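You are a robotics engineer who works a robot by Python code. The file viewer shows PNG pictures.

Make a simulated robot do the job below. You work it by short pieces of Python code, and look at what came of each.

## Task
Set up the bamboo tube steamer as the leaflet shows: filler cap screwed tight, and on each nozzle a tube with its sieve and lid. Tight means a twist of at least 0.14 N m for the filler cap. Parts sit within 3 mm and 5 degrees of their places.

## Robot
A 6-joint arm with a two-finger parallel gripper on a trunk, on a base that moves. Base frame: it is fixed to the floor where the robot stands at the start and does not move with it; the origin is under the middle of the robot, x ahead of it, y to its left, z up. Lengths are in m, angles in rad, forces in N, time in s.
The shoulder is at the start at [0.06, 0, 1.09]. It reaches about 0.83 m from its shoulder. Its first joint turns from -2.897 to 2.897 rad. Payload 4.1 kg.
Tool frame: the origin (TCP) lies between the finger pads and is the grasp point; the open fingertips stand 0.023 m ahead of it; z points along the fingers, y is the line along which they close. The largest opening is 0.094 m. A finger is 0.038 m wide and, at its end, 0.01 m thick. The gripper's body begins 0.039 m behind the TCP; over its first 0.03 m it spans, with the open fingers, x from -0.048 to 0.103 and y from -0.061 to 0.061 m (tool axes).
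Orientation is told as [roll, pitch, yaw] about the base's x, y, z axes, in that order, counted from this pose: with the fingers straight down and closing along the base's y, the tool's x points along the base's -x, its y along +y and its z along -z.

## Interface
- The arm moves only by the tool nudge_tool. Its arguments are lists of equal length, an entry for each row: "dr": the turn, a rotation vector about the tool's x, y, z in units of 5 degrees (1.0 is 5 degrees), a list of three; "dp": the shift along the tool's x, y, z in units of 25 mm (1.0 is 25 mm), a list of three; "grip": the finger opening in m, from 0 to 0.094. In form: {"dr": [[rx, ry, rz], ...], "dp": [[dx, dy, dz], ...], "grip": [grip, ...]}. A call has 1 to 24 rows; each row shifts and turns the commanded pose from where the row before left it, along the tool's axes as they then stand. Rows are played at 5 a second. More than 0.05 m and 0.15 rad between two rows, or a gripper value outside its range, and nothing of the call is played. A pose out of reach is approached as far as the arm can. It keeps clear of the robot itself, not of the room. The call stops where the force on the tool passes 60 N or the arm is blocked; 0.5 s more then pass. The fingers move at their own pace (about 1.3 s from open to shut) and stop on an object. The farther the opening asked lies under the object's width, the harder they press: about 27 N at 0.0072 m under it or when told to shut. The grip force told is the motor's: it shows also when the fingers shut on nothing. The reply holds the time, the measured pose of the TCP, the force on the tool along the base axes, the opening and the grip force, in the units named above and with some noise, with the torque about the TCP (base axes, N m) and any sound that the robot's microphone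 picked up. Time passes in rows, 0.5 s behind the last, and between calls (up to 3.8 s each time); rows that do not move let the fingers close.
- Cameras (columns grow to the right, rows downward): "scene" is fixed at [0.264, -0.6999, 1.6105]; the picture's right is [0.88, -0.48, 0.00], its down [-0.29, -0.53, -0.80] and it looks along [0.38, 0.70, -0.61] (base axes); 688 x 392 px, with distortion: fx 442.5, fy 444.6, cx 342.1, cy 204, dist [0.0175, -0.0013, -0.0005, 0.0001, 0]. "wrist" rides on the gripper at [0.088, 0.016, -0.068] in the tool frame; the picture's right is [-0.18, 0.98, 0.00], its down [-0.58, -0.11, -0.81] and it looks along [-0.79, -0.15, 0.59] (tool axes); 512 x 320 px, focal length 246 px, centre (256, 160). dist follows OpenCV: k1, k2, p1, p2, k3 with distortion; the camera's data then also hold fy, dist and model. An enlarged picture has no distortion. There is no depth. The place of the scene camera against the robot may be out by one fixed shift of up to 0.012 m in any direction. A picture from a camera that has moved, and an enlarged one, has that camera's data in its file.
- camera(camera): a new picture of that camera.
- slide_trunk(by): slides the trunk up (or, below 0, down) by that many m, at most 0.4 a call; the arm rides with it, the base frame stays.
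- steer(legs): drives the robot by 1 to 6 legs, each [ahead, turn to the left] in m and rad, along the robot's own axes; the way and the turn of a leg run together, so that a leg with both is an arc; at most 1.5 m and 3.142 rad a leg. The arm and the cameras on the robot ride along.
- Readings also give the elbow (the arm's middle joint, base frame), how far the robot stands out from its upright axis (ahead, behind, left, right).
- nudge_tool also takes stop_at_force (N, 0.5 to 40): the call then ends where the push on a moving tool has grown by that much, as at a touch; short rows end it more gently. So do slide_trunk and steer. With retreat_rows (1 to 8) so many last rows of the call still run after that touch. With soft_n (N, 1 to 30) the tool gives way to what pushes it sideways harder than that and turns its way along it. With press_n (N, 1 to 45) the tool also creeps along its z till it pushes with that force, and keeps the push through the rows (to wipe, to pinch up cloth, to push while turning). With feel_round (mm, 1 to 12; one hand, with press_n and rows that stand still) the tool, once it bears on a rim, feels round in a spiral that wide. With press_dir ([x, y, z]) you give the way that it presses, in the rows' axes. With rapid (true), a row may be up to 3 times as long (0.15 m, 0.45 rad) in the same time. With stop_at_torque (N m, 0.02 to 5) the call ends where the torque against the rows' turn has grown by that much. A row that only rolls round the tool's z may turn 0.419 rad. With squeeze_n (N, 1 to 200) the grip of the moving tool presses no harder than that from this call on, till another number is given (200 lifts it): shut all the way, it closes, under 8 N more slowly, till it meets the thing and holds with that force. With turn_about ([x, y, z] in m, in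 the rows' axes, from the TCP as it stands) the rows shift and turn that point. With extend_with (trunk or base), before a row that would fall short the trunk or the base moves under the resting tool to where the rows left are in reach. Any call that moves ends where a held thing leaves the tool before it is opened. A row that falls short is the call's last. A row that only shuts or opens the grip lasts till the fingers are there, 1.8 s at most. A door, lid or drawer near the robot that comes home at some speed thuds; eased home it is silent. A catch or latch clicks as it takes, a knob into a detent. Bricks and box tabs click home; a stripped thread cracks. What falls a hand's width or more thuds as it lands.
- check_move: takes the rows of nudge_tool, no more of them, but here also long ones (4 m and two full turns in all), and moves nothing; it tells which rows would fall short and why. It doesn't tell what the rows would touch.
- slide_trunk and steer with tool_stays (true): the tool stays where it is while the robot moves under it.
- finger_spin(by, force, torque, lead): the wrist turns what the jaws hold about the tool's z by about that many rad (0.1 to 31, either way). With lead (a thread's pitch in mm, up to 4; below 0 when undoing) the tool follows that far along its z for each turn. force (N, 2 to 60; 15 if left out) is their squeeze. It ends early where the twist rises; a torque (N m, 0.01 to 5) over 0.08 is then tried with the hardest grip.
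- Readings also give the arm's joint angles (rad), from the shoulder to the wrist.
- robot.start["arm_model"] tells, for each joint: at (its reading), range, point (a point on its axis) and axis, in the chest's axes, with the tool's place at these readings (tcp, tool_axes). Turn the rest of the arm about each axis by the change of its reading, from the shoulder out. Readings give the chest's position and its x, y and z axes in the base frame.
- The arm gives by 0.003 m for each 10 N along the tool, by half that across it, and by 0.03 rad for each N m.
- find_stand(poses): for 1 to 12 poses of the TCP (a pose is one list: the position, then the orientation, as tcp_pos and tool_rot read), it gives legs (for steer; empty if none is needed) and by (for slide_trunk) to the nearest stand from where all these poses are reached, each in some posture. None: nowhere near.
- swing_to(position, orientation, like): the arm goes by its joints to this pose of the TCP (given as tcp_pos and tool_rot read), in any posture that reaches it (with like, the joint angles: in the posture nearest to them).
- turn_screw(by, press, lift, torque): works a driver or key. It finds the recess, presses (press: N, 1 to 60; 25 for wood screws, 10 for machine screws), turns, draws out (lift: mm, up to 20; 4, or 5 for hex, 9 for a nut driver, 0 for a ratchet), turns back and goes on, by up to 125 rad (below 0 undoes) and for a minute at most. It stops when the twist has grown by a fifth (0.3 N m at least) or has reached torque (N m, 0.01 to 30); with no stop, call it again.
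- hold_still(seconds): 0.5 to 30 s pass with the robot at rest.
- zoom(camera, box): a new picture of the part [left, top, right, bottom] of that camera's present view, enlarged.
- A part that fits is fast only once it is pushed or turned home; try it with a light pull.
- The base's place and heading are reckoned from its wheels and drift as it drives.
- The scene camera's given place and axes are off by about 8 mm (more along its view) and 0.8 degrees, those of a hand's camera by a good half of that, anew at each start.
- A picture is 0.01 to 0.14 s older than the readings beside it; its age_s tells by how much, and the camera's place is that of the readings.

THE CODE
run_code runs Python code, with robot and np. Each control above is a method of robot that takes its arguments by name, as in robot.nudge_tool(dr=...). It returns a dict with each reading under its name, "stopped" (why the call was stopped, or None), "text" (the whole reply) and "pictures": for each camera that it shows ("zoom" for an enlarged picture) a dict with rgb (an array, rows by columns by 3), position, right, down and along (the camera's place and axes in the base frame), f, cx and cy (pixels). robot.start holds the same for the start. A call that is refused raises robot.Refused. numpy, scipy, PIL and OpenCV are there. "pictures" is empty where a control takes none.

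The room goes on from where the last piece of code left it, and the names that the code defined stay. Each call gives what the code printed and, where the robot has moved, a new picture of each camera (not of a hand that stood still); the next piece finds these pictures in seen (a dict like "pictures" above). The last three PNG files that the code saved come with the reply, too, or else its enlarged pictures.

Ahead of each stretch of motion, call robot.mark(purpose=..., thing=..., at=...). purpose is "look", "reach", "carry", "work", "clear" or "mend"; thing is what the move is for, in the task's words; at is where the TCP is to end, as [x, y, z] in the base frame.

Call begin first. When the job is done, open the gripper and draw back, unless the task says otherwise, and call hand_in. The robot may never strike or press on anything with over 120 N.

Request:
begin()

```text
The code runs in /workdir/runs/start0.
time_s: 0.0
tcp_pos: [0.2284, -0.2141, 1.2367]
tool_rot: [0.001, 0.002, 0.0]
contact_force: [0.1, 0.1, -0.7]
moment: [-0.02, -0.01, 0.04]
gripper_width: 0.0941
gripper_force: 0.1
joint angles: [0.904, -0.326, 0.0, 1.955, 0.0, 1.513, -0.904]
elbow: [0.0175, 0.0499, 1.396]
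trunk travel left (down, up): [-0.52, 0.07]
robot x, y, heading: [-0.0008, -0.0014, -0.006]
stands out: [0.281, 0.255, 0.276, 0.275]
chest position: [-0.0011, 0.0005, 1.0897]
chest axes: [[1.0, 0.0, 0.0], [0.0, 1.0, 0.0], [0.0, 0.0, 1.0]]
at 0 s; pictures: scene, wrist
```

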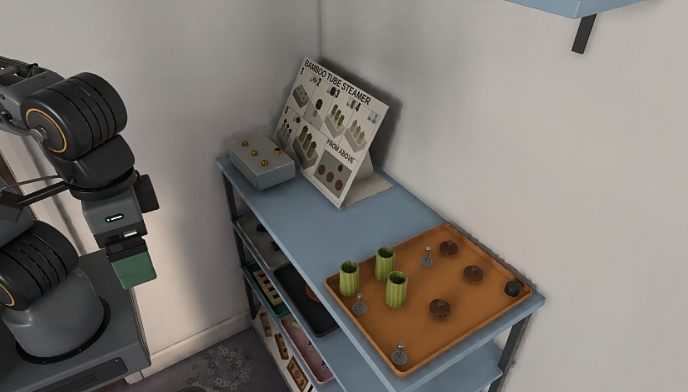

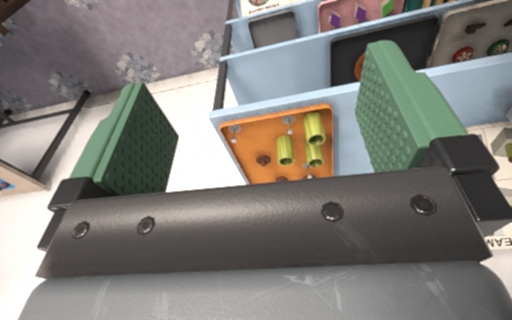

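```python
from PIL import Image
import json
print({k:v for k,v in robot.start.items() if k not in('pictures',)})
for k,p in robot.start['pictures'].items(): print(k,{a:b for a,b in p.items() if a!='rgb'})
def Z(cam,box,name):
    r=robot.zoom(camera=cam,box=box); p=r['pictures']['zoom']; Image.fromarray(p['rgb']).save(name); return p
z1=Z('scene',[260,50,400,215],'a.png')
z2=Z('scene',[215,120,315,200],'b.png')
z3=Z('scene',[320,215,540,380],'c.png')
print({a:b for a,b in z1.items() if a!='rgb'},z1['rgb'].shape)
```

```text
{'stopped': None, 'text': 'time_s: 0.0\ntcp_pos: [0.2284, -0.2141, 1.2367]\ntool_rot: [0.001, 0.002, 0.0]\ncontact_force: [0.1, 0.1, -0.7]\nmoment: [-0.02, -0.01, 0.04]\ngripper_width: 0.0941\ngripper_force: 0.1\njoint angles: [0.904, -0.326, 0.0, 1.955, 0.0, 1.513, -0.904]\nelbow: [0.0175, 0.0499, 1.396]\ntrunk travel left (down, up): [-0.52, 0.07]\nrobot x, y, heading: [-0.0008, -0.0014, -0.006]\nstands out: [0.281, 0.255, 0.276, 0.275]\nchest position: [-0.0011, 0.0005, 1.0897]\nchest axes: [[1.0, 0.0, 0.0], [0.0, 1.0, 0.0], [0.0, 0.0, 1.0]]', 'time_s': 0.0, 'tcp_pos': [0.2284, -0.2141, 1.2367], 'tool_rot': [0.001, 0.002, 0.0], 'contact_force': [0.1, 0.1, -0.7], 'moment': [-0.02, -0.01, 0.04], 'gripper_width': 0.0941, 'gripper_force': 0.1, 'joint angles': [0.904, -0.326, 0.0, 1.955, 0.0, 1.513, -0.904], 'elbow': [0.0175, 0.0499, 1.396], 'trunk travel left (down, up)': [-0.52, 0.07], 'robot x, y, heading': [-0.0008, -0.0014, -0.006], 'stands out': [0.281, 0.255, 0.276, 0.275], 'chest position': [-0.0011, 0.0005, 1.0897], 'chest axes': [[1.0, 0.0, 0.0], [0.0, 1.0, 0.0], [0.0, 0.0, 1.0]], 'arm_model': {'at': [0.90408, -0.3255, 0.0, 1.95425, 0.0, 1.51285, -0.90408], 'range': [[-2.86234, 2.86234], [-1.46608, 2.05949], [0.0, 0.0], [0.03491, 2.56563], [-2.86234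, 2.86234], [-2.00713, 2.00713], [-3.00197, 3.00197]], 'point': [[0.06, 0.0, -0.1608], [0.06, 0.0, 0.0001], [0.0415, 0.0235, 0.0888], [0.0195, 0.0514, 0.3074], [0.0874, -0.0348, 0.3373], [0.2288, -0.2145, 0.3241], [0.2288, -0.2145, 0.2541]], 'axis': [[0.0, 0.0, -1.0], [0.7858, 0.6184, 0.0], [0.0, 0.0, 0.0], [0.7858, 0.6184, 0.0], [0.6174, -0.7845, -0.058], [0.7858, 0.6184, -0.0001], [-0.0001, 0.0, -1.0]], 'slides': [False, False, False, False, False, False, False], 'tcp': [0.2288, -0.2145, 0.1471], 'tool_axes': [[-1.0, 0.0, 0.0001], [0.0, 1.0, 0.0], [-0.0001, 0.0, -1.0]]}}
scene {'position': array([ 0.264 , -0.6999,  1.6105]), 'right': array([ 0.8793, -0.4763,  0.    ]), 'down': array([-0.2885, -0.5325, -0.7958]), 'along': array([ 0.379 ,  0.6997, -0.6056]), 'f': 442.5, 'cx': 342.1, 'cy': 204.0, 'fy': 444.6, 'dist': array([ 0.0175, -0.0013, -0.0005,  0.0001,  0.    ]), 'model': 'radial', 'age_s': 0.057}
wrist {'position': array([ 0.1414, -0.1983,  1.3069]), 'right': array([ 1.839e-01,  9.829e-01, -4.000e-04]), 'down': array([ 0.5816, -0.1084,  0.8062]), 'along': array([ 0.7924, -0.1485, -0.5917]), 'f': 246.4, 'cx': 256.0, 'cy': 160.0, 'age_s': 0.032}
{'position': array([ 0.264 , -0.6999,  1.6105]), 'right': array([ 0.8793, -0.4763,  0.    ]), 'down': array([-0.2885, -0.5325, -0.7958]), 'along': array([ 0.379 ,  0.6997, -0.6056]), 'f': 1049.7, 'cx': 372.6, 'cy': 362.5, 'age_s': 0.057} (389, 688, 3)
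at 0 s; pictures: a.png, b.png, c.png
```

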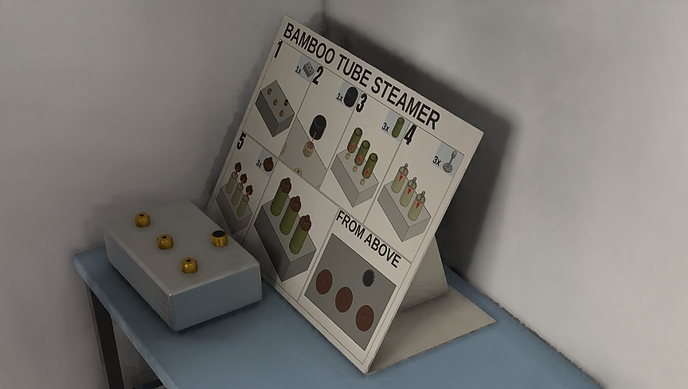

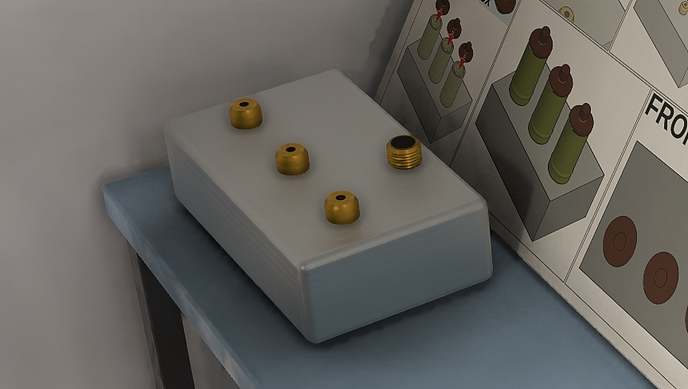

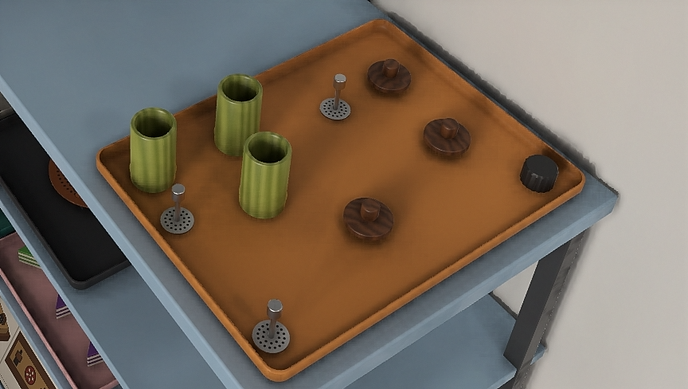

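```python
z1=Z('scene',[280,65,365,125],'a.png')
z2=Z('scene',[310,85,395,160],'b.png')
z3=Z('scene',[270,105,360,195],'c.png')
```

```text
at 0 s; pictures: a.png, b.png, c.png
```

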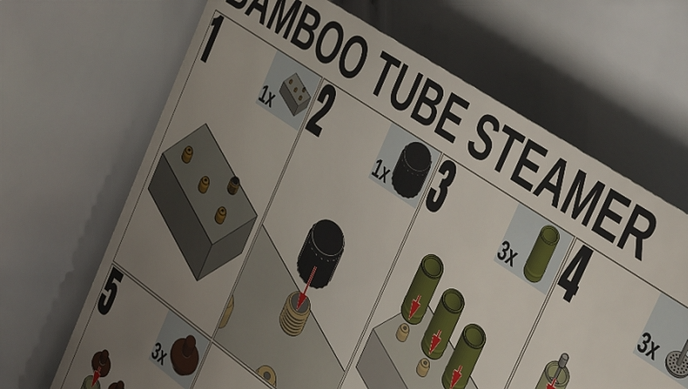

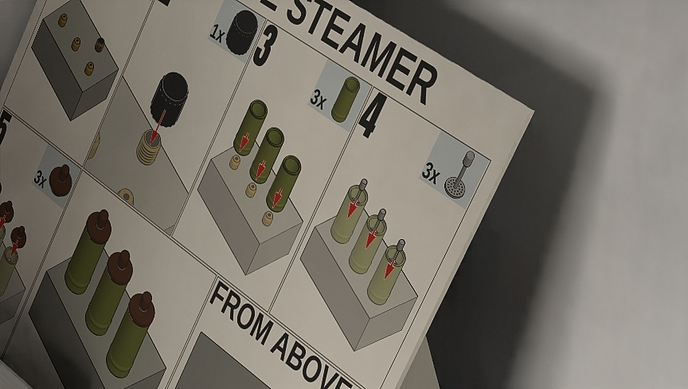

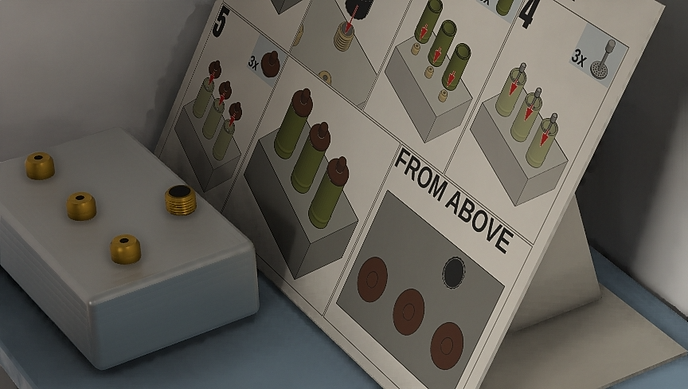

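```python
def ZZ(cam,c,w,name=None):
    h=w*392/688
    r=robot.zoom(camera=cam,box=[c[0]-w/2,c[1]-h/2,c[0]+w/2,c[1]+h/2]); p=r['pictures']['zoom']
    if name: Image.fromarray(p['rgb']).save(name)
    return p
z1=ZZ('scene',(373,280),125,'a.png')
z2=ZZ('scene',(470,272),120,'b.png')
z3=ZZ('scene',(355,130),70,'c.png')
for z in (z1,z2,z3): print({a:b for a,b in z.items() if a in('f','cx','cy')})
```

```text
{'f': 2429.1, 'cx': 174.7, 'cy': -220.6}
{'f': 2529.9, 'cx': -385.4, 'cy': -192.2}
{'f': 4343.9, 'cx': 217.2, 'cy': 916.4}
at 0 s; pictures: a.png, b.png, c.png
```

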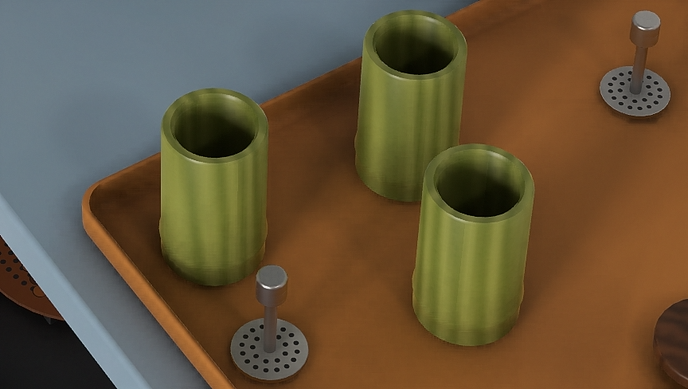

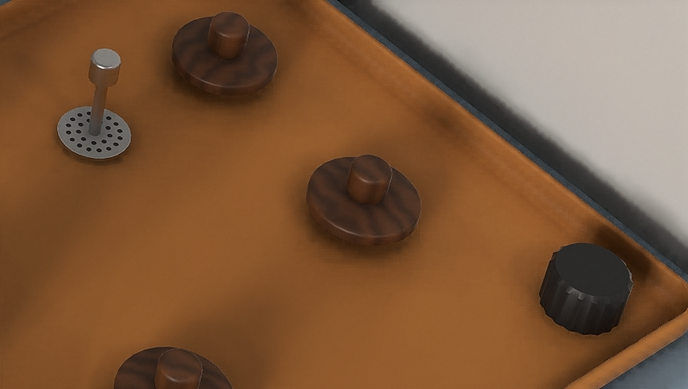

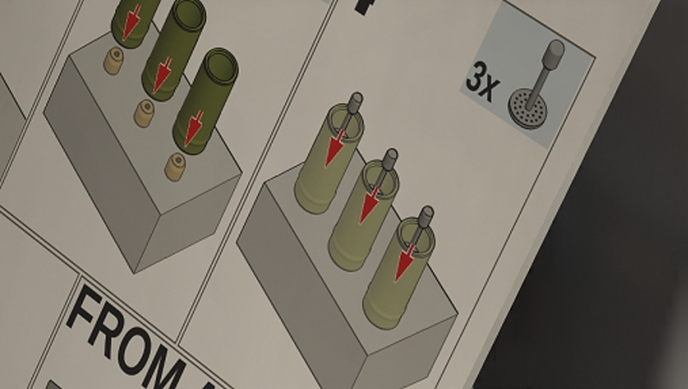

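```python
w1=ZZ('wrist',(280,145),130,'a.png')
print({a:b for a,b in w1.items() if a!='rgb'},w1['rgb'].shape)
s1=ZZ('scene',(262,160),115,'b.png')
s2=ZZ('scene',(410,330),125,'c.png')
sA=z1; sB=z2
for z in (s1,s2): print({a:b for a,b in z.items() if a in('f','cx','cy')})
```

```text
{'position': array([ 0.1414, -0.1983,  1.3069]), 'right': array([ 1.839e-01,  9.829e-01, -4.000e-04]), 'down': array([ 0.5816, -0.1084,  0.8062]), 'along': array([ 0.7924, -0.1485, -0.5917]), 'f': 970.4, 'cx': 161.5, 'cy': 219.1, 'age_s': 0.032} (320, 512, 3)
{'f': 2636.1, 'cx': 820.2, 'cy': 454.7}
{'f': 2429.1, 'cx': -28.1, 'cy': -493.0}
at 0 s; pictures: a.png, b.png, c.png
```

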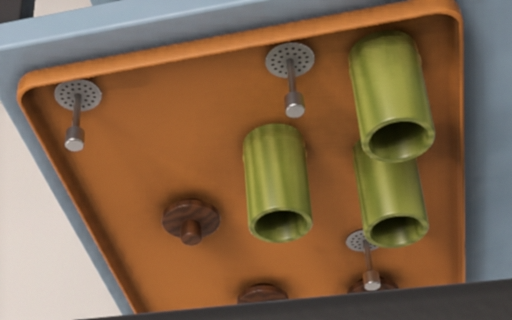

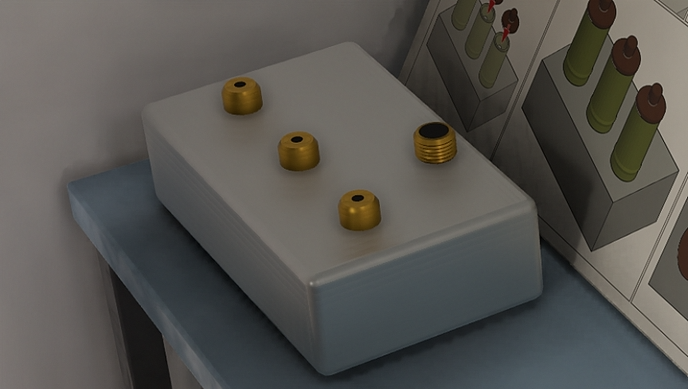

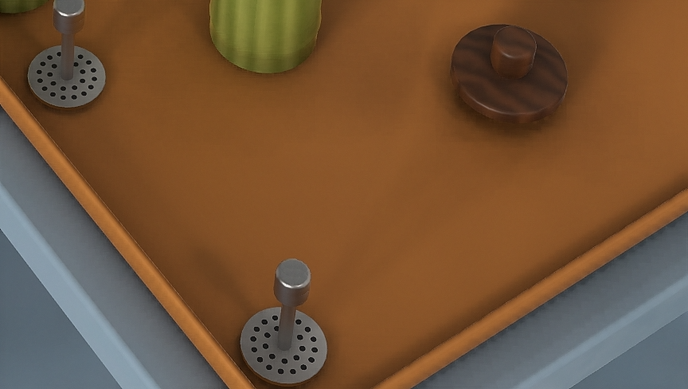

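```python
def ray(p,u,v):
    d=p['along']+p['right']*(u-p['cx'])/p['f']+p['down']*(v-p['cy'])/p.get('fy',p['f']); return np.array(p['position']),d/np.linalg.norm(d)
def tri(*rs):
    A=np.zeros((3,3));b=np.zeros(3)
    for o,d in rs:
        M=np.eye(3)-np.outer(d,d);A+=M;b+=M@o
    x=np.linalg.solve(A,b)
    return x,[round(float(np.linalg.norm(np.cross(x-o,d))),4) for o,d in rs]
def onz(p,u,v,z):
    o,d=ray(p,u,v); return o+d*(z-o[2])/d[2]
def proj(p,X):
    X=np.asarray(X)-p['position']; z=X@p['along']; return np.stack([p['cx']+p['f']*(X@p['right'])/z,p['cy']+p.get('fy',p['f'])*(X@p['down'])/z],-1)
np.set_printoptions(precision=4,suppress=True,linewidth=150)
for n,a,b in [('tubeA top',(sA,215,125),(398,141)),('tubeB top',(sA,415,44),(396,231)),('tubeC top',(sA,479,183),(281,225)),
 ('sv1 top',(sA,271,277),(295,111)),('sv1 disc',(sA,270,349),(290,59)),('sv2 top',(s2,293,272),(74,144)),('sv2 disc',(s2,284,345),(78,95)),('sv3 top',(sA,646,20),(372,286)),('lid1',(s2,515,40),(191,238))]:
    print(n,*tri(ray(*a),ray(w1,*b)))
```

```text
tubeA top [ 0.5833 -0.1394  0.9475] [0.0069, 0.0069]
tubeB top [ 0.6731 -0.1395  0.9481] [0.0075, 0.0075]
tubeC top [ 0.6536 -0.212   0.9476] [0.0074, 0.0074]
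sv1 top [ 0.5751 -0.1954  0.9227] [0.0072, 0.0072]
sv1 disc [ 0.5757 -0.1946  0.8802] [0.0081, 0.0081]
sv2 top [ 0.5807 -0.3301  0.9234] [0.0083, 0.0083]
sv2 disc [ 0.581  -0.3298  0.8822] [0.0083, 0.0083]
sv3 top [ 0.779  -0.1524  0.9233] [0.0083, 0.0083]
lid1 [ 0.7168 -0.2788  0.9071] [0.0092, 0.0092]
at 0 s; pictures: none, as the robot has not moved
```

```python
zs=0.872
c=onz(s1,325,376,zs);print('front-bottom corner',c, onz(s1,543,296,zs),onz(s1,155,197,zs))
for h in (0.05,0.06,0.07): print(h,proj(s1,c+[0,0,h]))
zt=zs+0.06
for n,u,v in [('c',311,282),('c',537,201),('c',352,40),('c',141,108)]: print(n,onz(s1,u,v,zt))
for n,u,v in [('n1',240,84),('n2',297,139),('n3',358,198),('f',433,130)]: print(n,onz(s1,u,v,zt+0.016))
for n,a,z in [('tubeA',(sA,215,125),.948),('tubeB',(sA,415,44),.948),('tubeC',(sA,479,183),.948),('lid1',(s2,515,40),.905),('lid2',(sB,371,168),.905),('lid3',(sB,230,24),.905),('cap',(sB,590,268),.895)]:
    X=onz(*a,z); d=(X-a[0]['position'])@a[0]['along']; print(n,X,'mm/px',1000*d/a[0]['f'])
X=onz(s1,297,139,zt);print('mm/px',1000*((X-s1['position'])@s1['along'])/s1['f'])
S0=robot.start['pictures']['scene']
for u,v in [(217,158),(545,299),(341,207),(394,185),(272,140)]: print(onz(S0,u,v,zs))
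```

```text
front-bottom corner [0.5463 0.3219 0.872 ] [0.6664 0.3354 0.872 ] [0.5233 0.5201 0.872 ]
0.05 [312.8393 289.443 ]
0.06 [310.3471 271.6157]
0.07 [307.8303 253.6124]
c [0.5436 0.3134 0.932 ]
c [0.6646 0.3289 0.932 ]
c [0.6428 0.5261 0.932 ]
c [0.5219 0.5089 0.932 ]
n1 [0.5673 0.4802 0.948 ]
n2 [0.5743 0.414  0.948 ]
n3 [0.5813 0.3477 0.948 ]
f [0.6365 0.3903 0.948 ]
tubeA [ 0.5889 -0.1321  0.948 ] mm/px 0.3794085706990869
tubeB [ 0.6799 -0.1309  0.948 ] mm/px 0.39395148163350097
tubeC [ 0.6602 -0.2047  0.948 ] mm/px 0.36963706918895844
lid1 [ 0.7272 -0.2692  0.905 ] mm/px 0.3722405394714323
lid2 [ 0.8536 -0.2274  0.905 ] mm/px 0.38789093421799636
lid3 [ 0.8591 -0.1361  0.905 ] mm/px 0.4139746076143331
cap [ 0.8986 -0.3002  0.895 ] mm/px 0.37689745536528896
mm/px 0.5043774875604463
[0.4902 0.5554 0.872 ]
[ 0.95  -0.35   0.872]
[0.7171 0.1429 0.872 ]
[0.9028 0.1613 0.872 ]
[0.687  0.5812 0.872 ]
at 0 s; pictures: none, as the robot has not moved
```

```python
g1=ZZ('scene',(125,245),170,'a.png')
g2=ZZ('scene',(180,290),360,'b.png')
Image.fromarray(robot.camera(camera='wrist')['pictures']['wrist']['rgb']).resize((1024,640),Image.LANCZOS).save('c.png')
for u,v in [(217,158),(250,208),(300,275),(340,330),(380,385)]: print(onz(S0,u,v,zs))
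W0=robot.start['pictures']['wrist']
for u,v in [(211,113),(355,84),(505,55)]: print('w',onz(W0,u,v,zs))
P=[[0.895,-0.305,0.905,0,0,-0.3],[0.85,-0.232,0.915,0,0,-0.3],[0.565,0.475,1.03,0,0,0.1],[0.58,-0.33,0.94,0,0,-0.3]]
print(robot.find_stand(poses=P)['text'])
print(robot.find_stand(poses=P[1:])['text'])
print(robot.find_stand(poses=P[:1])['text'])
```

```text
Traceback (most recent call last):
  File "code7", line 3, in <module>
    g2=ZZ('scene',(180,290),360,'b.png')
  File "code3", line 4, in ZZ
    r=robot.zoom(camera=cam,box=[c[0]-w/2,c[1]-h/2,c[0]+w/2,c[1]+h/2]); p=r['pictures']['zoom']
Refused: 392.5581395348837 is not a number from 0 to 392
at 0 s; pictures: a.png
```

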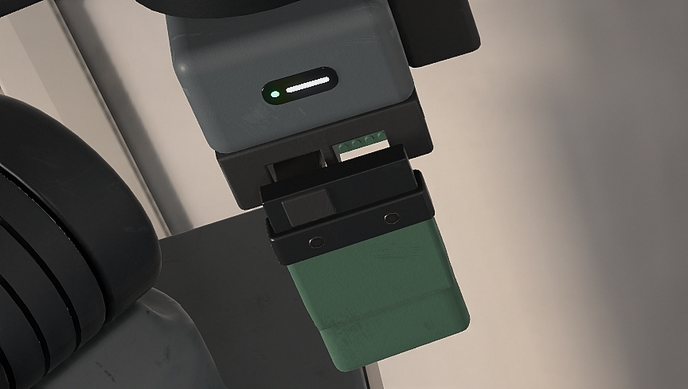

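```python
def ZZ(cam,c,w,name=None):
    W,H=(688,392) if cam=='scene' else (512,320)
    h=w*H/W
    l=min(max(c[0]-w/2,0),W-w); t=min(max(c[1]-h/2,0),H-h)
    r=robot.zoom(camera=cam,box=[float(l),float(t),float(min(l+w,W)),float(min(t+h,H))]); p=r['pictures']['zoom']
    if name: Image.fromarray(p['rgb']).save(name)
    return p
g2=ZZ('scene',(180,290),360,'b.png')
Image.fromarray(robot.camera(camera='wrist')['pictures']['wrist']['rgb']).resize((1024,640),Image.LANCZOS).save('c.png')
for u,v in [(217,158),(250,208),(300,275),(340,330),(380,385)]: print(onz(S0,u,v,zs))
W0=robot.start['pictures']['wrist']
for u,v in [(211,113),(355,84),(505,55)]: print('w',onz(W0,u,v,zs))
P=[[0.895,-0.305,0.905,0,0,-0.3],[0.85,-0.232,0.915,0,0,-0.3],[0.565,0.475,1.03,0,0,0.1],[0.58,-0.33,0.94,0,0,-0.3]]
print(robot.find_stand(poses=P)['text'])
print(robot.find_stand(poses=P[1:])['text'])
print(robot.find_stand(poses=P[:1])['text'])
```

```text
[0.4902 0.5554 0.872 ]
[0.4971 0.2571 0.872 ]
[ 0.5152 -0.0347  0.872 ]
[ 0.5244 -0.2103  0.872 ]
[ 0.5316 -0.3487  0.872 ]
w [ 0.5194 -0.3776  0.872 ]
w [ 0.4968 -0.0535  0.872 ]
w [0.4809 0.2158 0.872 ]
legs: None
by: None
legs: [[0.225, 0.0]]
by: 0.0
legs: [[0.0, -0.909], [0.8551, 0.0], [0.0, 0.909]]
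by: 0.0
at 0 s; pictures: scene, wrist, b.png, c.png
```

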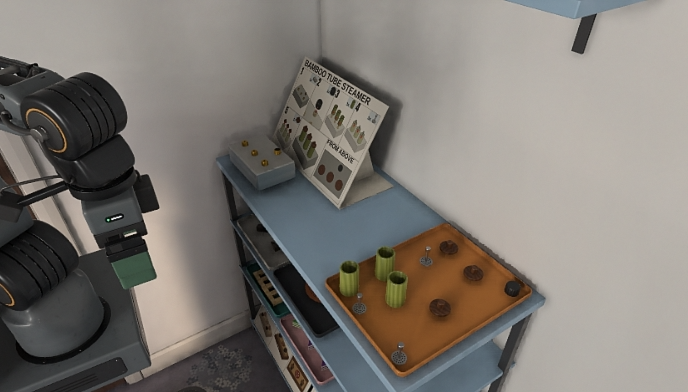

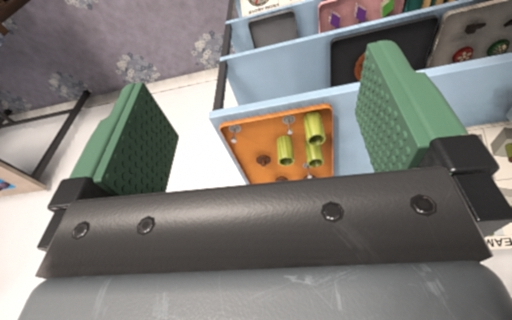

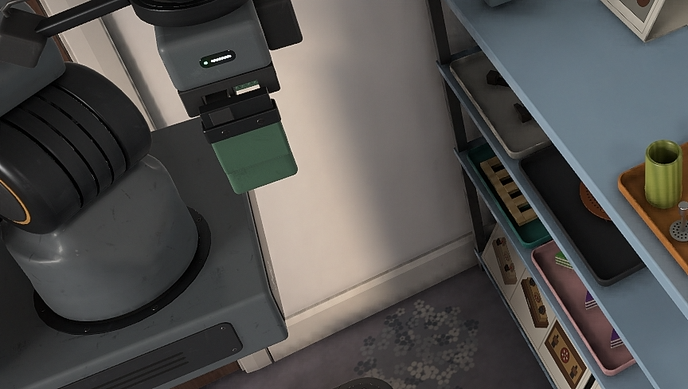

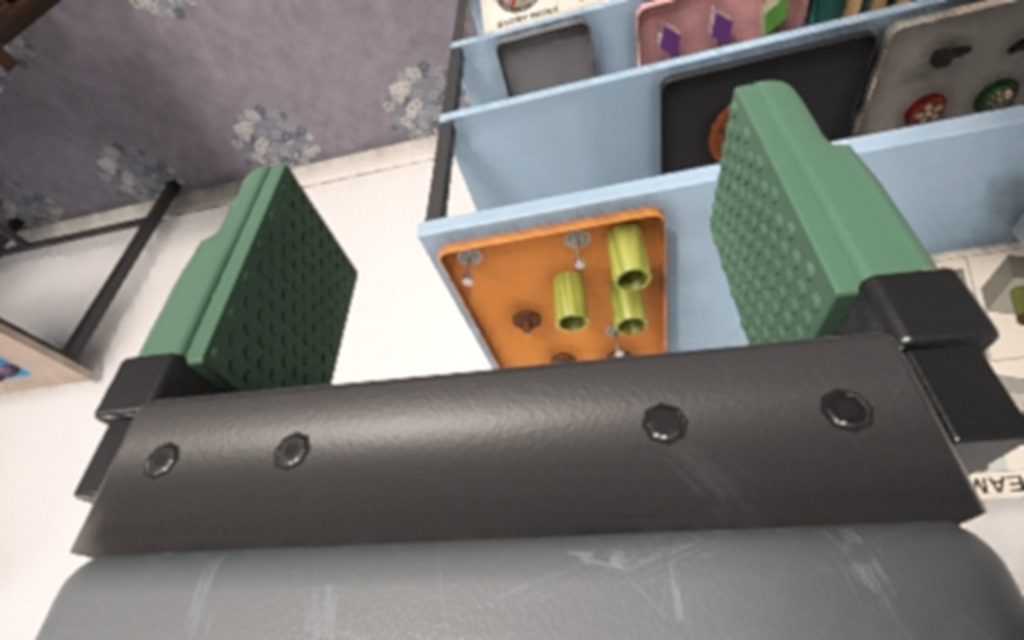

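```python
from scipy.spatial.transform import Rotation as Rot
from scipy.optimize import least_squares
AM=robot.start['arm_model']
def fk(q):
    R=np.eye(3);t=np.zeros(3);pts=[]
    for i in range(7):
        a=np.array(AM['axis'][i]);p=np.array(AM['point'][i])
        pts.append(R@p+t)
        if np.linalg.norm(a)<.5: continue
        Ri=Rot.from_rotvec(a/np.linalg.norm(a)*(q[i]-AM['at'][i])).as_matrix()
        t=t+R@(p-Ri@p);R=R@Ri
    return R@np.array(AM['tcp'])+t,R@np.array(AM['tool_axes']).T,np.array(pts)
for q4 in (0.035,0.1,0.2,0.3,0.4,0.5,0.6,0.7,0.8,1.0):
    q=list(AM['at']);q[3]=q4;_,_,pts=fk(q);print(q4,np.linalg.norm(pts[5]-pts[1]))
for z in (0.1,0.2,0.3): print([onz(g2,u,v,z) for u,v in[(345,388),(370,379),(398,388)]])
for x,y in [(0.88,-0.305),(0.87,-0.305),(0.86,-0.305),(0.9,0),(0.91,0),(0.92,0),(0.93,0)]:
    print(x,y,robot.find_stand(poses=[[x,y,0.905,0,0,0]])['text'].replace('\n',' '))
c1=ZZ('scene',(505,290),100,'a.png');print({a:b for a,b in c1.items() if a in('f','cx','cy')})
```

```text
0.035 0.6501170601276641
0.1 0.6517625013023026
0.2 0.6529513465253362
0.3 0.652510474328191
0.4 0.65044099137717
0.5 0.646748092607955
0.6 0.6414410488626828
0.7 0.634533184865394
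0.8 0.6260418476564976
1.0 0.6043979986900367
[array([0.1673, 0.3398, 0.1   ]), array([0.2135, 0.3356, 0.1   ]), array([0.2559, 0.2918, 0.1   ])]
[array([0.1737, 0.271 , 0.2   ]), array([0.2169, 0.267 , 0.2   ]), array([0.2564, 0.2261, 0.2   ])]
[array([0.1801, 0.2021, 0.3   ]), array([0.2202, 0.1985, 0.3   ]), array([0.257 , 0.1605, 0.3   ])]
0.88 -0.305 legs: [[0.0, -0.983], [0.8112, 0.0], [0.0, 0.983]] by: 0.0
0.87 -0.305 legs: [[0.0, -0.983], [0.8112, 0.0], [0.0, 0.983]] by: 0.0
0.86 -0.305 legs: [[0.0, -0.983], [0.8112, 0.0], [0.0, 0.983]] by: 0.0
0.9 0 legs: [[0.225, 0.0]] by: 0.0
0.91 0 legs: None by: None
0.92 0 legs: None by: None
0.93 0 legs: None by: None
{'f': 3029.3, 'cx': -767.7, 'cy': -390.4}
at 0 s; pictures: scene, wrist, a.png
```

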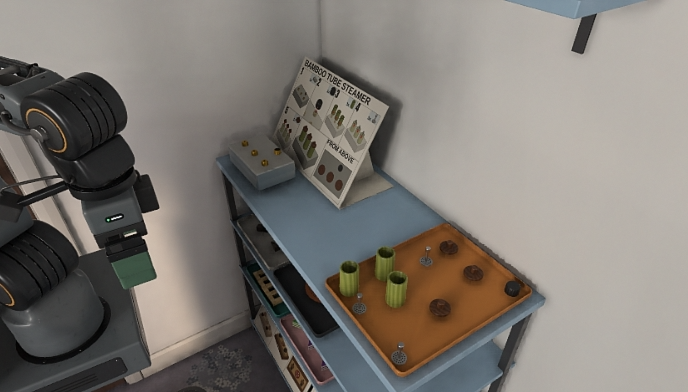

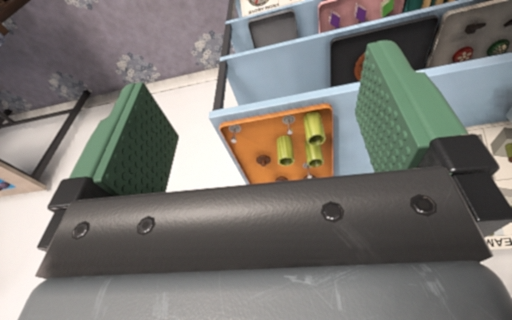

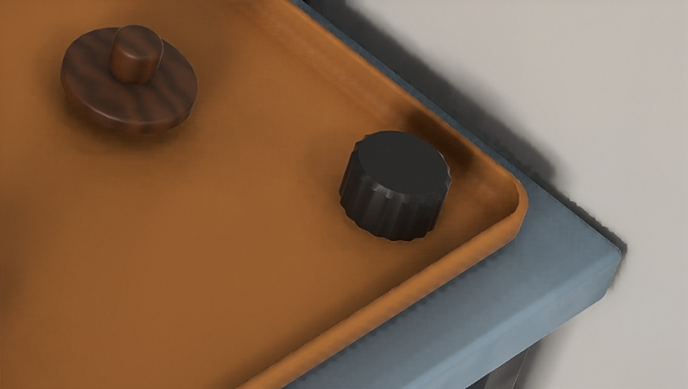

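```python
R0=np.diag([-1.,1,-1])
def Rof(rpy): return Rot.from_euler('xyz',rpy).as_matrix()@R0
def rpyof(R): return Rot.from_matrix(R@R0).as_euler('xyz')
def rows_from(p,R,poses):
    dr=[];dp=[]
    for p2,R2 in poses:
        dp.append((R.T@(np.array(p2)-p)/0.025).tolist()); dr.append((Rot.from_matrix(R.T@R2).as_rotvec()/np.radians(5)).tolist()); p,R=np.array(p2),R2
    return dr,dp
p=np.array(robot.start['tcp_pos']);R=Rof(robot.start['tool_rot'])
for d in (0.61,0.62,0.63,0.64,0.648):
    dr,dp=rows_from(p,R,[([0.06+d*np.cos(-.35),d*np.sin(-.35),0.905],Rof([0,0,0]))])
    print(d,robot.check_move(dr=dr,dp=dp,grip=[0.05])['text'])
for u,v in [(291,0),(515,182),(522,215),(240,388)]: print('rim',onz(c1,u,v,0.892))
print('cap',onz(c1,402,163,0.898),onz(c1,389,209,0.876))
```

```text
0.61 every row is in reach
0.62 every row is in reach
0.63 every row is in reach
0.64 every row is in reach
0.648 every row is in reach
rim [ 0.9226 -0.2285  0.892 ]
rim [ 0.9263 -0.3222  0.892 ]
rim [ 0.9177 -0.333   0.892 ]
rim [ 0.7938 -0.3412  0.892 ]
cap [ 0.8957 -0.3028  0.898 ] [ 0.897  -0.3029  0.876 ]
at 0 s; pictures: scene, wrist
```

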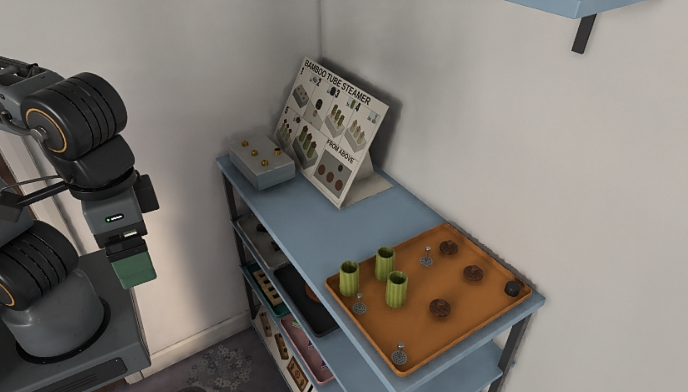

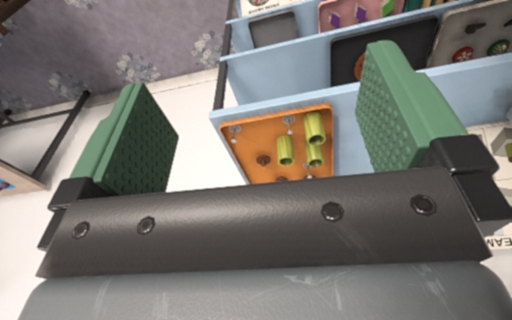

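```python
import pickle,cv2
def SZ(X,w=100,name=None):
    return ZZ('scene',proj(S0,X),w,name)
nom=dict(tA=[0.589,-0.132,0.912],tB=[0.680,-0.131,0.912],tC=[0.660,-0.205,0.912],s1=[0.581,-0.188,0.9],s2=[0.587,-0.323,0.9],s3=[0.786,-0.144,0.9],l1=[0.727,-0.269,0.89],l2=[0.854,-0.227,0.89],l3=[0.859,-0.136,0.89],cap=[0.896,-0.303,0.887],box=[0.59,0.41,0.92])
REF={k:SZ(v,110) for k,v in nom.items()}
REF['grip0']=ZZ('scene',(130,255),130)
LOG=[]
def show(r):
    print(r['text'].replace('\n',' | '))
robot.mark(purpose='reach',thing='filler cap',at=[0.89,-0.305,0.91])
r=robot.steer(legs=[[0.09,-1.0],[0.0936,1.04]]); show(r)
```

```text
time_s: 5.5 | tcp_pos: [0.4025, -0.2791, 1.237] | tool_rot: [0.0, -0.001, 0.072] | contact_force: [0.5, 0.1, -0.3] | moment: [0.01, 0.03, 0.0] | gripper_width: 0.0941 | gripper_force: 0.2 | joint angles: [0.904, -0.326, 0.0, 1.955, 0.0, 1.511, -0.904] | elbow: [0.1761, -0.0285, 1.3976] | trunk travel left (down, up): [-0.52, 0.07] | robot x, y, heading: [0.1596, -0.0844, 0.069] | stands out: [0.281, 0.264, 0.276, 0.275] | chest position: [0.1604, -0.0816, 1.0901] | chest axes: [[0.9976, 0.0694, 0.0001], [-0.0694, 0.9976, -0.0001], [-0.0001, 0.0, 1.0]]
at 6 s; pictures: scene, wrist, 045_zoom.png, 046_zoom.png, 047_zoom.png
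```

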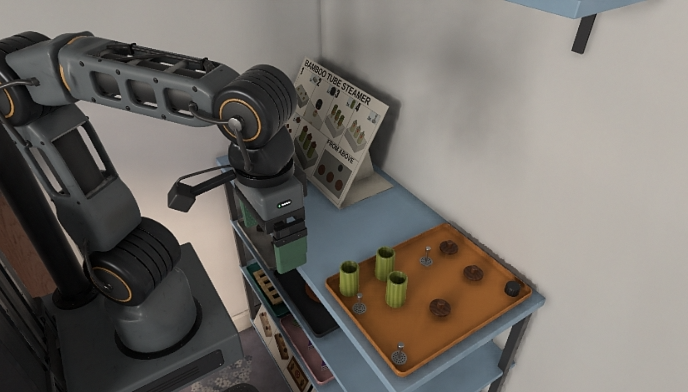

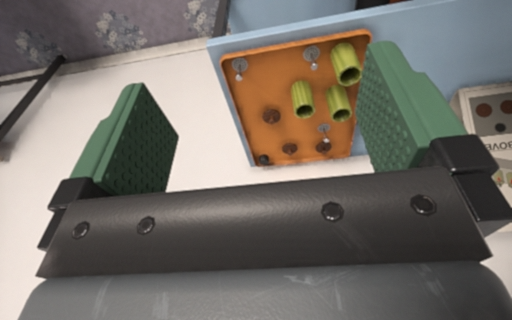

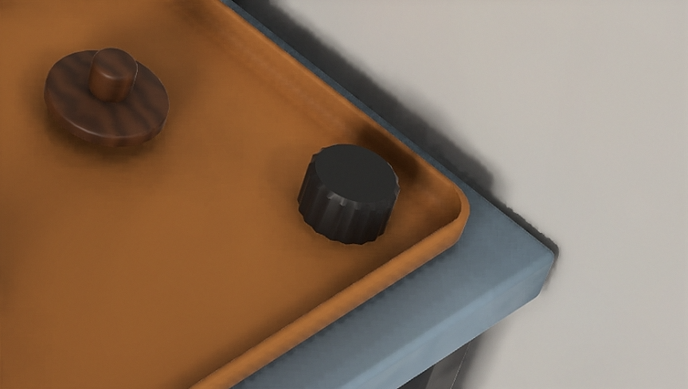

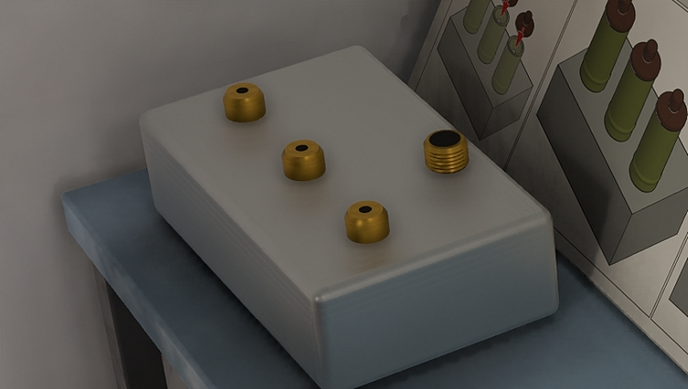

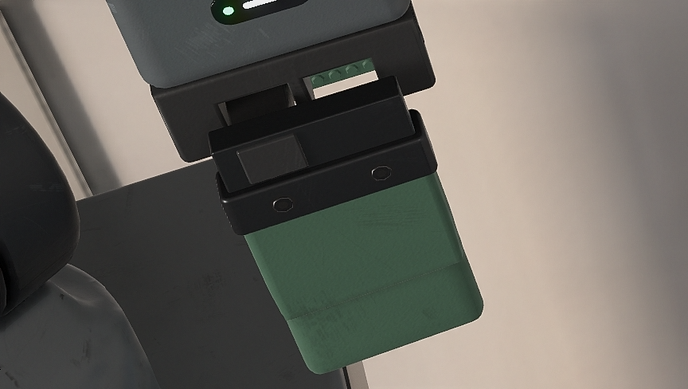

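```python
r1=r
w2=ZZ('wrist',(292,100),230,'a.png')
g3=ZZ('scene',(275,225),200,'b.png')
g4=ZZ('scene',(260,350),160,'c.png')
for z in (w2,g3,g4): print({a:b for a,b in z.items() if a!='rgb'})
```

```text
{'position': array([ 0.3153, -0.2704,  1.3062]), 'right': array([ 0.1149,  0.9934, -0.0008]), 'down': array([ 0.5875, -0.0673,  0.8064]), 'along': array([ 0.801 , -0.0931, -0.5914]), 'f': 548.3, 'cx': 175.9, 'cy': 293.5, 'age_s': 0.031}
{'position': array([ 0.264 , -0.6999,  1.6105]), 'right': array([ 0.8793, -0.4763,  0.    ]), 'down': array([-0.2885, -0.5325, -0.7958]), 'along': array([ 0.379 ,  0.6997, -0.6056]), 'f': 1515.8, 'cx': 573.2, 'cy': 122.7, 'age_s': 0.089}
{'position': array([ 0.264 , -0.6999,  1.6105]), 'right': array([ 0.8793, -0.4763,  0.    ]), 'down': array([-0.2885, -0.5325, -0.7958]), 'along': array([ 0.379 ,  0.6997, -0.6056]), 'f': 1899.2, 'cx': 695.3, 'cy': -412.6, 'age_s': 0.089}
at 6 s; pictures: a.png, b.png, c.png
```

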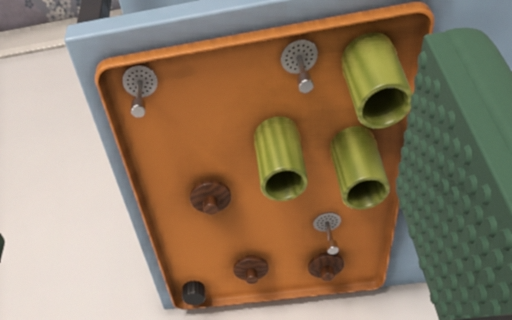

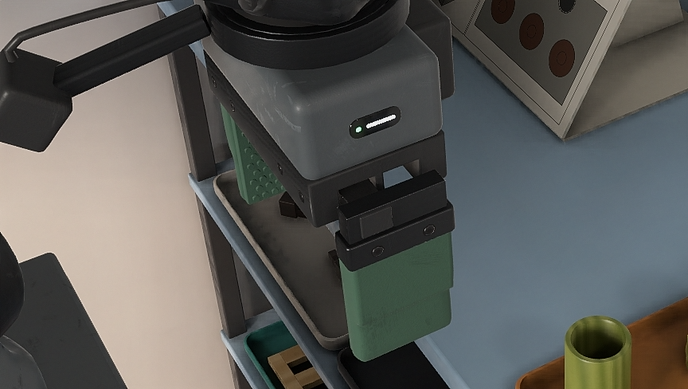

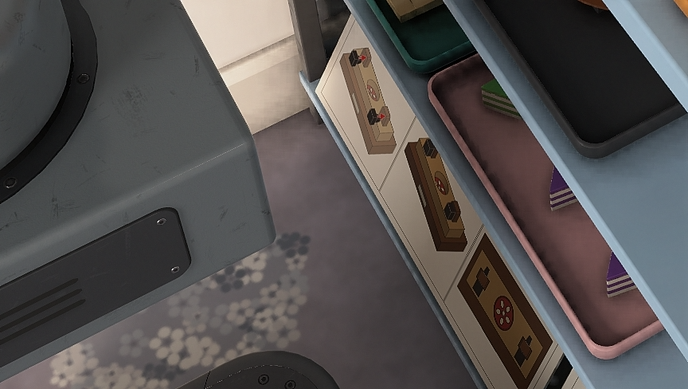

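```python
for z in (0.1,0.2,0.3): print('wheel',[onz(g4,u,v,z) for u,v in[(270,350),(320,365),(338,388)]])
for z in (0.1,0.15,0.2): print('low shelf',[onz(g4,u,v,z) for u,v in[(300,75),(478,388)]])
print('edge',onz(w2,67,40,.872),onz(w2,250,7,.872))
for n,a,b,c in [('sv1 top',(sA,271,277),(295,111),(306,86)),('sv1 disc',(sA,270,349),(290,59),(299,56)),('sv2 top',(s2,293,272),(74,144),(138,111)),('sv2 disc',(s2,284,345),(78,95),(139,80)),('sv3 top',(sA,646,20),(372,286),(333,250)),('tC',(sA,479,183),(281,225),(284,185))]:
    print(n,*tri(ray(*a),ray(w2,*c)),*tri(ray(w1,*b),ray(w2,*c)))
print('cap',*tri(ray(c1,402,163),ray(w2,194,298)))
Rt=Rof(r1['tool_rot']);pt=np.array(r1['tcp_pos'])
print(proj(g3,np.array([pt+Rt@[sx*0.019,-0.057,0.023] for sx in(1,-1)])))
Rt=Rof(robot.start['tool_rot']);pt=np.array(robot.start['tcp_pos'])
print(proj(g1,np.array([pt+Rt@[sx*0.019,-0.057,0.023] for sx in(1,-1)])))
```

```text
wheel [array([0.3722, 0.2676, 0.1   ]), array([0.4053, 0.2339, 0.1   ]), array([0.4116, 0.2067, 0.1   ])]
wheel [array([0.365 , 0.2035, 0.2   ]), array([0.3959, 0.1721, 0.2   ]), array([0.4018, 0.1467, 0.2   ])]
wheel [array([0.3578, 0.1395, 0.3   ]), array([0.3866, 0.1102, 0.3   ]), array([0.3921, 0.0867, 0.3   ])]
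low shelf [array([0.4914, 0.535 , 0.1   ]), array([0.5156, 0.1504, 0.1   ])]
low shelf [array([0.4838, 0.4941, 0.15  ]), array([0.5073, 0.1222, 0.15  ])]
low shelf [array([0.4763, 0.4532, 0.2   ]), array([0.499 , 0.0941, 0.2   ])]
edge [ 0.5434 -0.3872  0.872 ] [ 0.5337 -0.2377  0.872 ]
sv1 top [ 0.5726 -0.1987  0.9326] [0.0042, 0.0042] [ 0.5827 -0.1975  0.9087] [0.0018, 0.0018]
sv1 disc [ 0.5726 -0.1987  0.8922] [0.0048, 0.0048] [ 0.5835 -0.1971  0.8637] [0.0017, 0.0017]
sv2 top [ 0.5802 -0.3304  0.9319] [0.0041, 0.0041] [ 0.5951 -0.3379  0.902 ] [0.0023, 0.0023]
sv2 disc [ 0.5793 -0.3309  0.8918] [0.0049, 0.0049] [ 0.5913 -0.3372  0.8625] [0.0014, 0.0014]
sv3 top [ 0.7772 -0.1531  0.9283] [0.0058, 0.0058] [ 0.7846 -0.1545  0.9134] [0.0023, 0.0023]
tC [ 0.6511 -0.2141  0.9556] [0.0044, 0.0044] [ 0.6651 -0.2146  0.9329] [0.0021, 0.0021]
cap [ 0.8845 -0.3103  0.9021] [0.0063, 0.0063]
[[393.9157 366.0203]
 [486.3058 325.1159]]
[[347.9169 384.7856]
 [483.3639 338.6451]]
at 6 s; pictures: none, as the robot has not moved
```

```python
robot.mark(purpose='reach',thing='filler cap',at=[0.895,-0.31,0.91])
r=robot.steer(legs=[[0.068,-0.015]]); show(r); r2=r
w3=ZZ('wrist',(292,80),250,'a.png')
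g5=ZZ('scene',(350,225),200,'b.png')
for z in (w3,g5): print({a:b for a,b in z.items() if a!='rgb'})
```

```text
time_s: 6.6 | tcp_pos: [0.4658, -0.2783, 1.2378] | tool_rot: [0.001, -0.001, 0.057] | contact_force: [0.1, 0.3, 0.2] | moment: [-0.01, -0.03, 0.0] | gripper_width: 0.0941 | gripper_force: 0.1 | joint angles: [0.904, -0.326, 0.0, 1.955, 0.0, 1.513, -0.904] | elbow: [0.2482, -0.0232, 1.3976] | trunk travel left (down, up): [-0.52, 0.07] | robot x, y, heading: [0.2297, -0.0791, 0.058] | stands out: [0.279, 0.264, 0.276, 0.275] | chest position: [0.2269, -0.0777, 1.0904] | chest axes: [[0.9984, 0.057, 0.0013], [-0.057, 0.9984, 0.0], [-0.0013, 0.0, 1.0]]
{'position': array([ 0.3814, -0.2687,  1.3062]), 'right': array([0.1277, 0.9918, 0.0002]), 'down': array([ 0.5852, -0.0754,  0.8075]), 'along': array([ 0.8008, -0.103 , -0.59  ]), 'f': 504.6, 'cx': 182.3, 'cy': 323.8, 'age_s': 0.022}
{'position': array([ 0.264 , -0.6999,  1.6105]), 'right': array([ 0.8793, -0.4763,  0.    ]), 'down': array([-0.2885, -0.5325, -0.7958]), 'along': array([ 0.379 ,  0.6997, -0.6056]), 'f': 1515.8, 'cx': 316.9, 'cy': 122.7, 'age_s': 0.08}
at 7 s; pictures: scene, wrist, a.png, b.png
```

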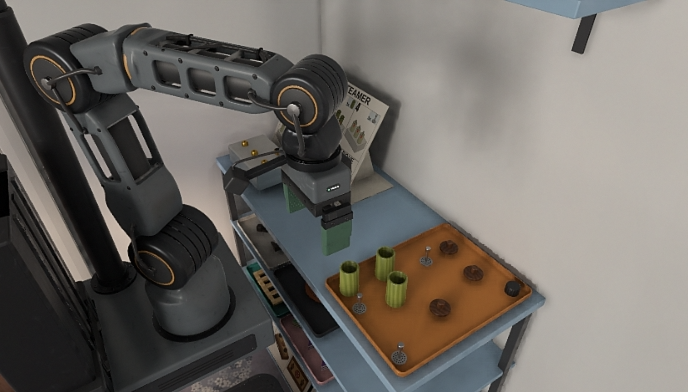

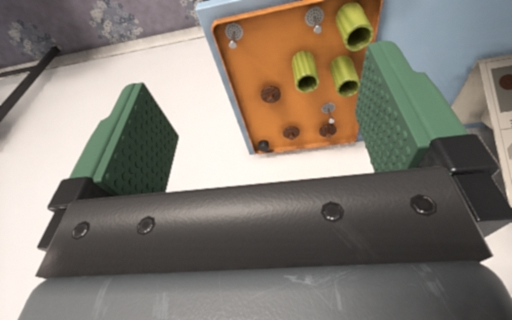

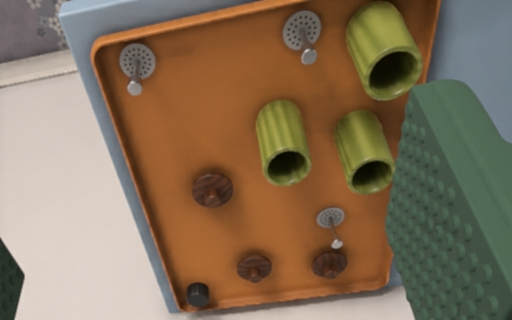

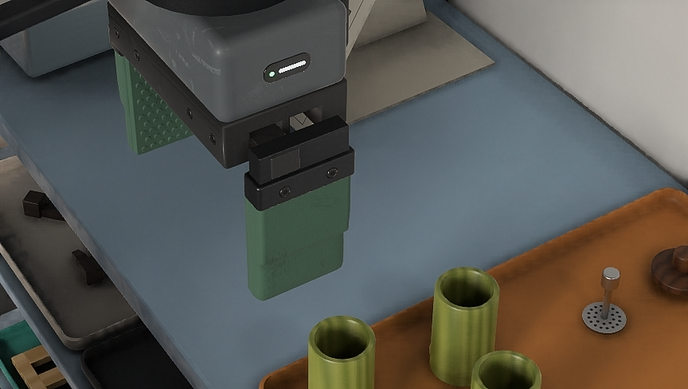

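```python
for i in range(3):
    q=robot.camera(camera='wrist'); print(q.keys() if i==0 else '',q['text'].replace('\n',' | '),{a:b for a,b in q['pictures']['wrist'].items() if a!='rgb'})
fL=ZZ('wrist',(125,140),210,None); fR=ZZ('wrist',(410,110),250,None); fB=ZZ('wrist',(256,200),512,None)
def up(p,name,s=2): Image.fromarray(p['rgb']).resize((p['rgb'].shape[1]*s,p['rgb'].shape[0]*s),Image.BICUBIC).save(name)
up(fL,'a.png');up(fR,'b.png')
for z in (fL,fR): print({a:b for a,b in z.items() if a!='rgb'})
```

```text
dict_keys(['stopped', 'text', 'taken', 'pictures']) taken {'position': array([ 0.3814, -0.2687,  1.3062]), 'right': array([0.1277, 0.9918, 0.0002]), 'down': array([ 0.5852, -0.0754,  0.8075]), 'along': array([ 0.8008, -0.103 , -0.59  ]), 'f': 246.4, 'cx': 256.0, 'cy': 160.0, 'age_s': 0.022}
 taken {'position': array([ 0.3814, -0.2687,  1.3062]), 'right': array([0.1277, 0.9918, 0.0002]), 'down': array([ 0.5852, -0.0754,  0.8075]), 'along': array([ 0.8008, -0.103 , -0.59  ]), 'f': 246.4, 'cx': 256.0, 'cy': 160.0, 'age_s': 0.022}
 taken {'position': array([ 0.3814, -0.2687,  1.3062]), 'right': array([0.1277, 0.9918, 0.0002]), 'down': array([ 0.5852, -0.0754,  0.8075]), 'along': array([ 0.8008, -0.103 , -0.59  ]), 'f': 246.4, 'cx': 256.0, 'cy': 160.0, 'age_s': 0.022}
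{'position': array([ 0.3814, -0.2687,  1.3062]), 'right': array([0.1277, 0.9918, 0.0002]), 'down': array([ 0.5852, -0.0754,  0.8075]), 'along': array([ 0.8008, -0.103 , -0.59  ]), 'f': 600.7, 'cx': 575.4, 'cy': 208.8, 'age_s': 0.022}
{'position': array([ 0.3814, -0.2687,  1.3062]), 'right': array([0.1277, 0.9918, 0.0002]), 'down': array([ 0.5852, -0.0754,  0.8075]), 'along': array([ 0.8008, -0.103 , -0.59  ]), 'f': 504.6, 'cx': -12.3, 'cy': 262.4, 'age_s': 0.022}
at 7 s; pictures: a.png, b.png
```

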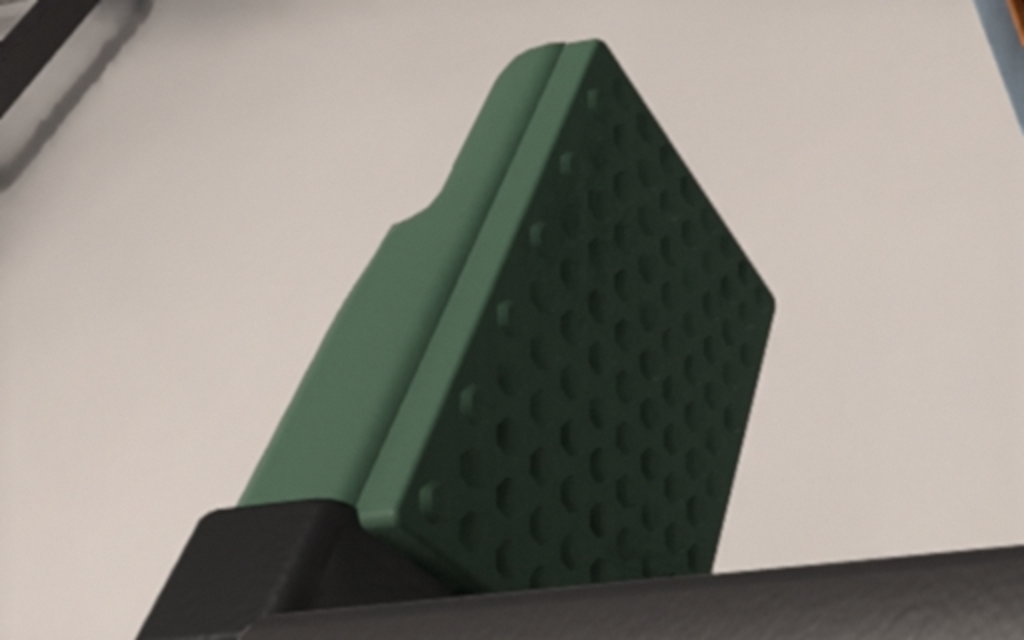

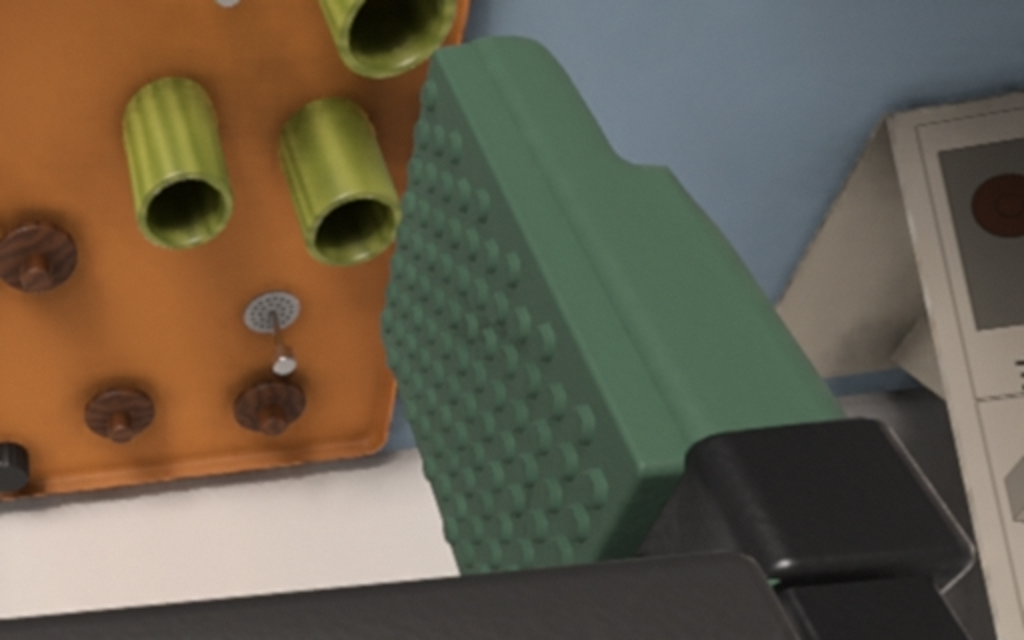

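```python
def camT(p): return np.array(p['position']),np.stack([p['right'],p['down'],p['along']],1)
for i in range(4):
    r=robot.hold_still(seconds=0.5); q=robot.camera(camera='wrist')['pictures']['wrist']
    Rt=Rof(r['tool_rot']);c,Rc=camT(q)
    print(r['time_s'],r['tcp_pos'],r['tool_rot'],r['joint angles'],r['chest position'],c,Rt.T@(c-r['tcp_pos']),Rot.from_matrix(Rt.T@Rc).as_rotvec(),r['contact_force'])
```

```text
7.1 [0.4688, -0.2779, 1.2366] [0.001, -0.001, 0.057] [0.904, -0.326, 0.0, 1.955, 0.0, 1.511, -0.904] [0.2292, -0.0772, 1.0901] [ 0.3824 -0.2683  1.3063] [ 0.0856  0.0146 -0.0698] [-0.6753 -0.8151  1.61  ] [-0.3, 0.1, -0.3]
7.6 [0.4685, -0.2779, 1.2366] [0.001, -0.001, 0.057] [0.904, -0.326, 0.0, 1.955, 0.0, 1.511, -0.904] [0.2289, -0.0772, 1.0901] [ 0.382  -0.2683  1.3064] [ 0.0857  0.0146 -0.0699] [-0.6753 -0.8153  1.6101] [-0.1, -0.7, -0.2]
8.1 [0.4685, -0.278, 1.2366] [0.001, -0.001, 0.057] [0.904, -0.326, 0.0, 1.955, 0.0, 1.511, -0.904] [0.2289, -0.0772, 1.0901] [ 0.382  -0.2684  1.3064] [ 0.0857  0.0146 -0.0699] [-0.6753 -0.8154  1.6102] [-0.1, 0.5, 0.1]
8.6 [0.4685, -0.278, 1.2366] [0.001, -0.001, 0.057] [0.904, -0.326, 0.0, 1.955, 0.0, 1.511, -0.904] [0.229, -0.0772, 1.0901] [ 0.382  -0.2684  1.3064] [ 0.0857  0.0146 -0.0699] [-0.6753 -0.8154  1.6102] [0.3, -0.1, 0.1]
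at 9 s; pictures: scene, wrist
```

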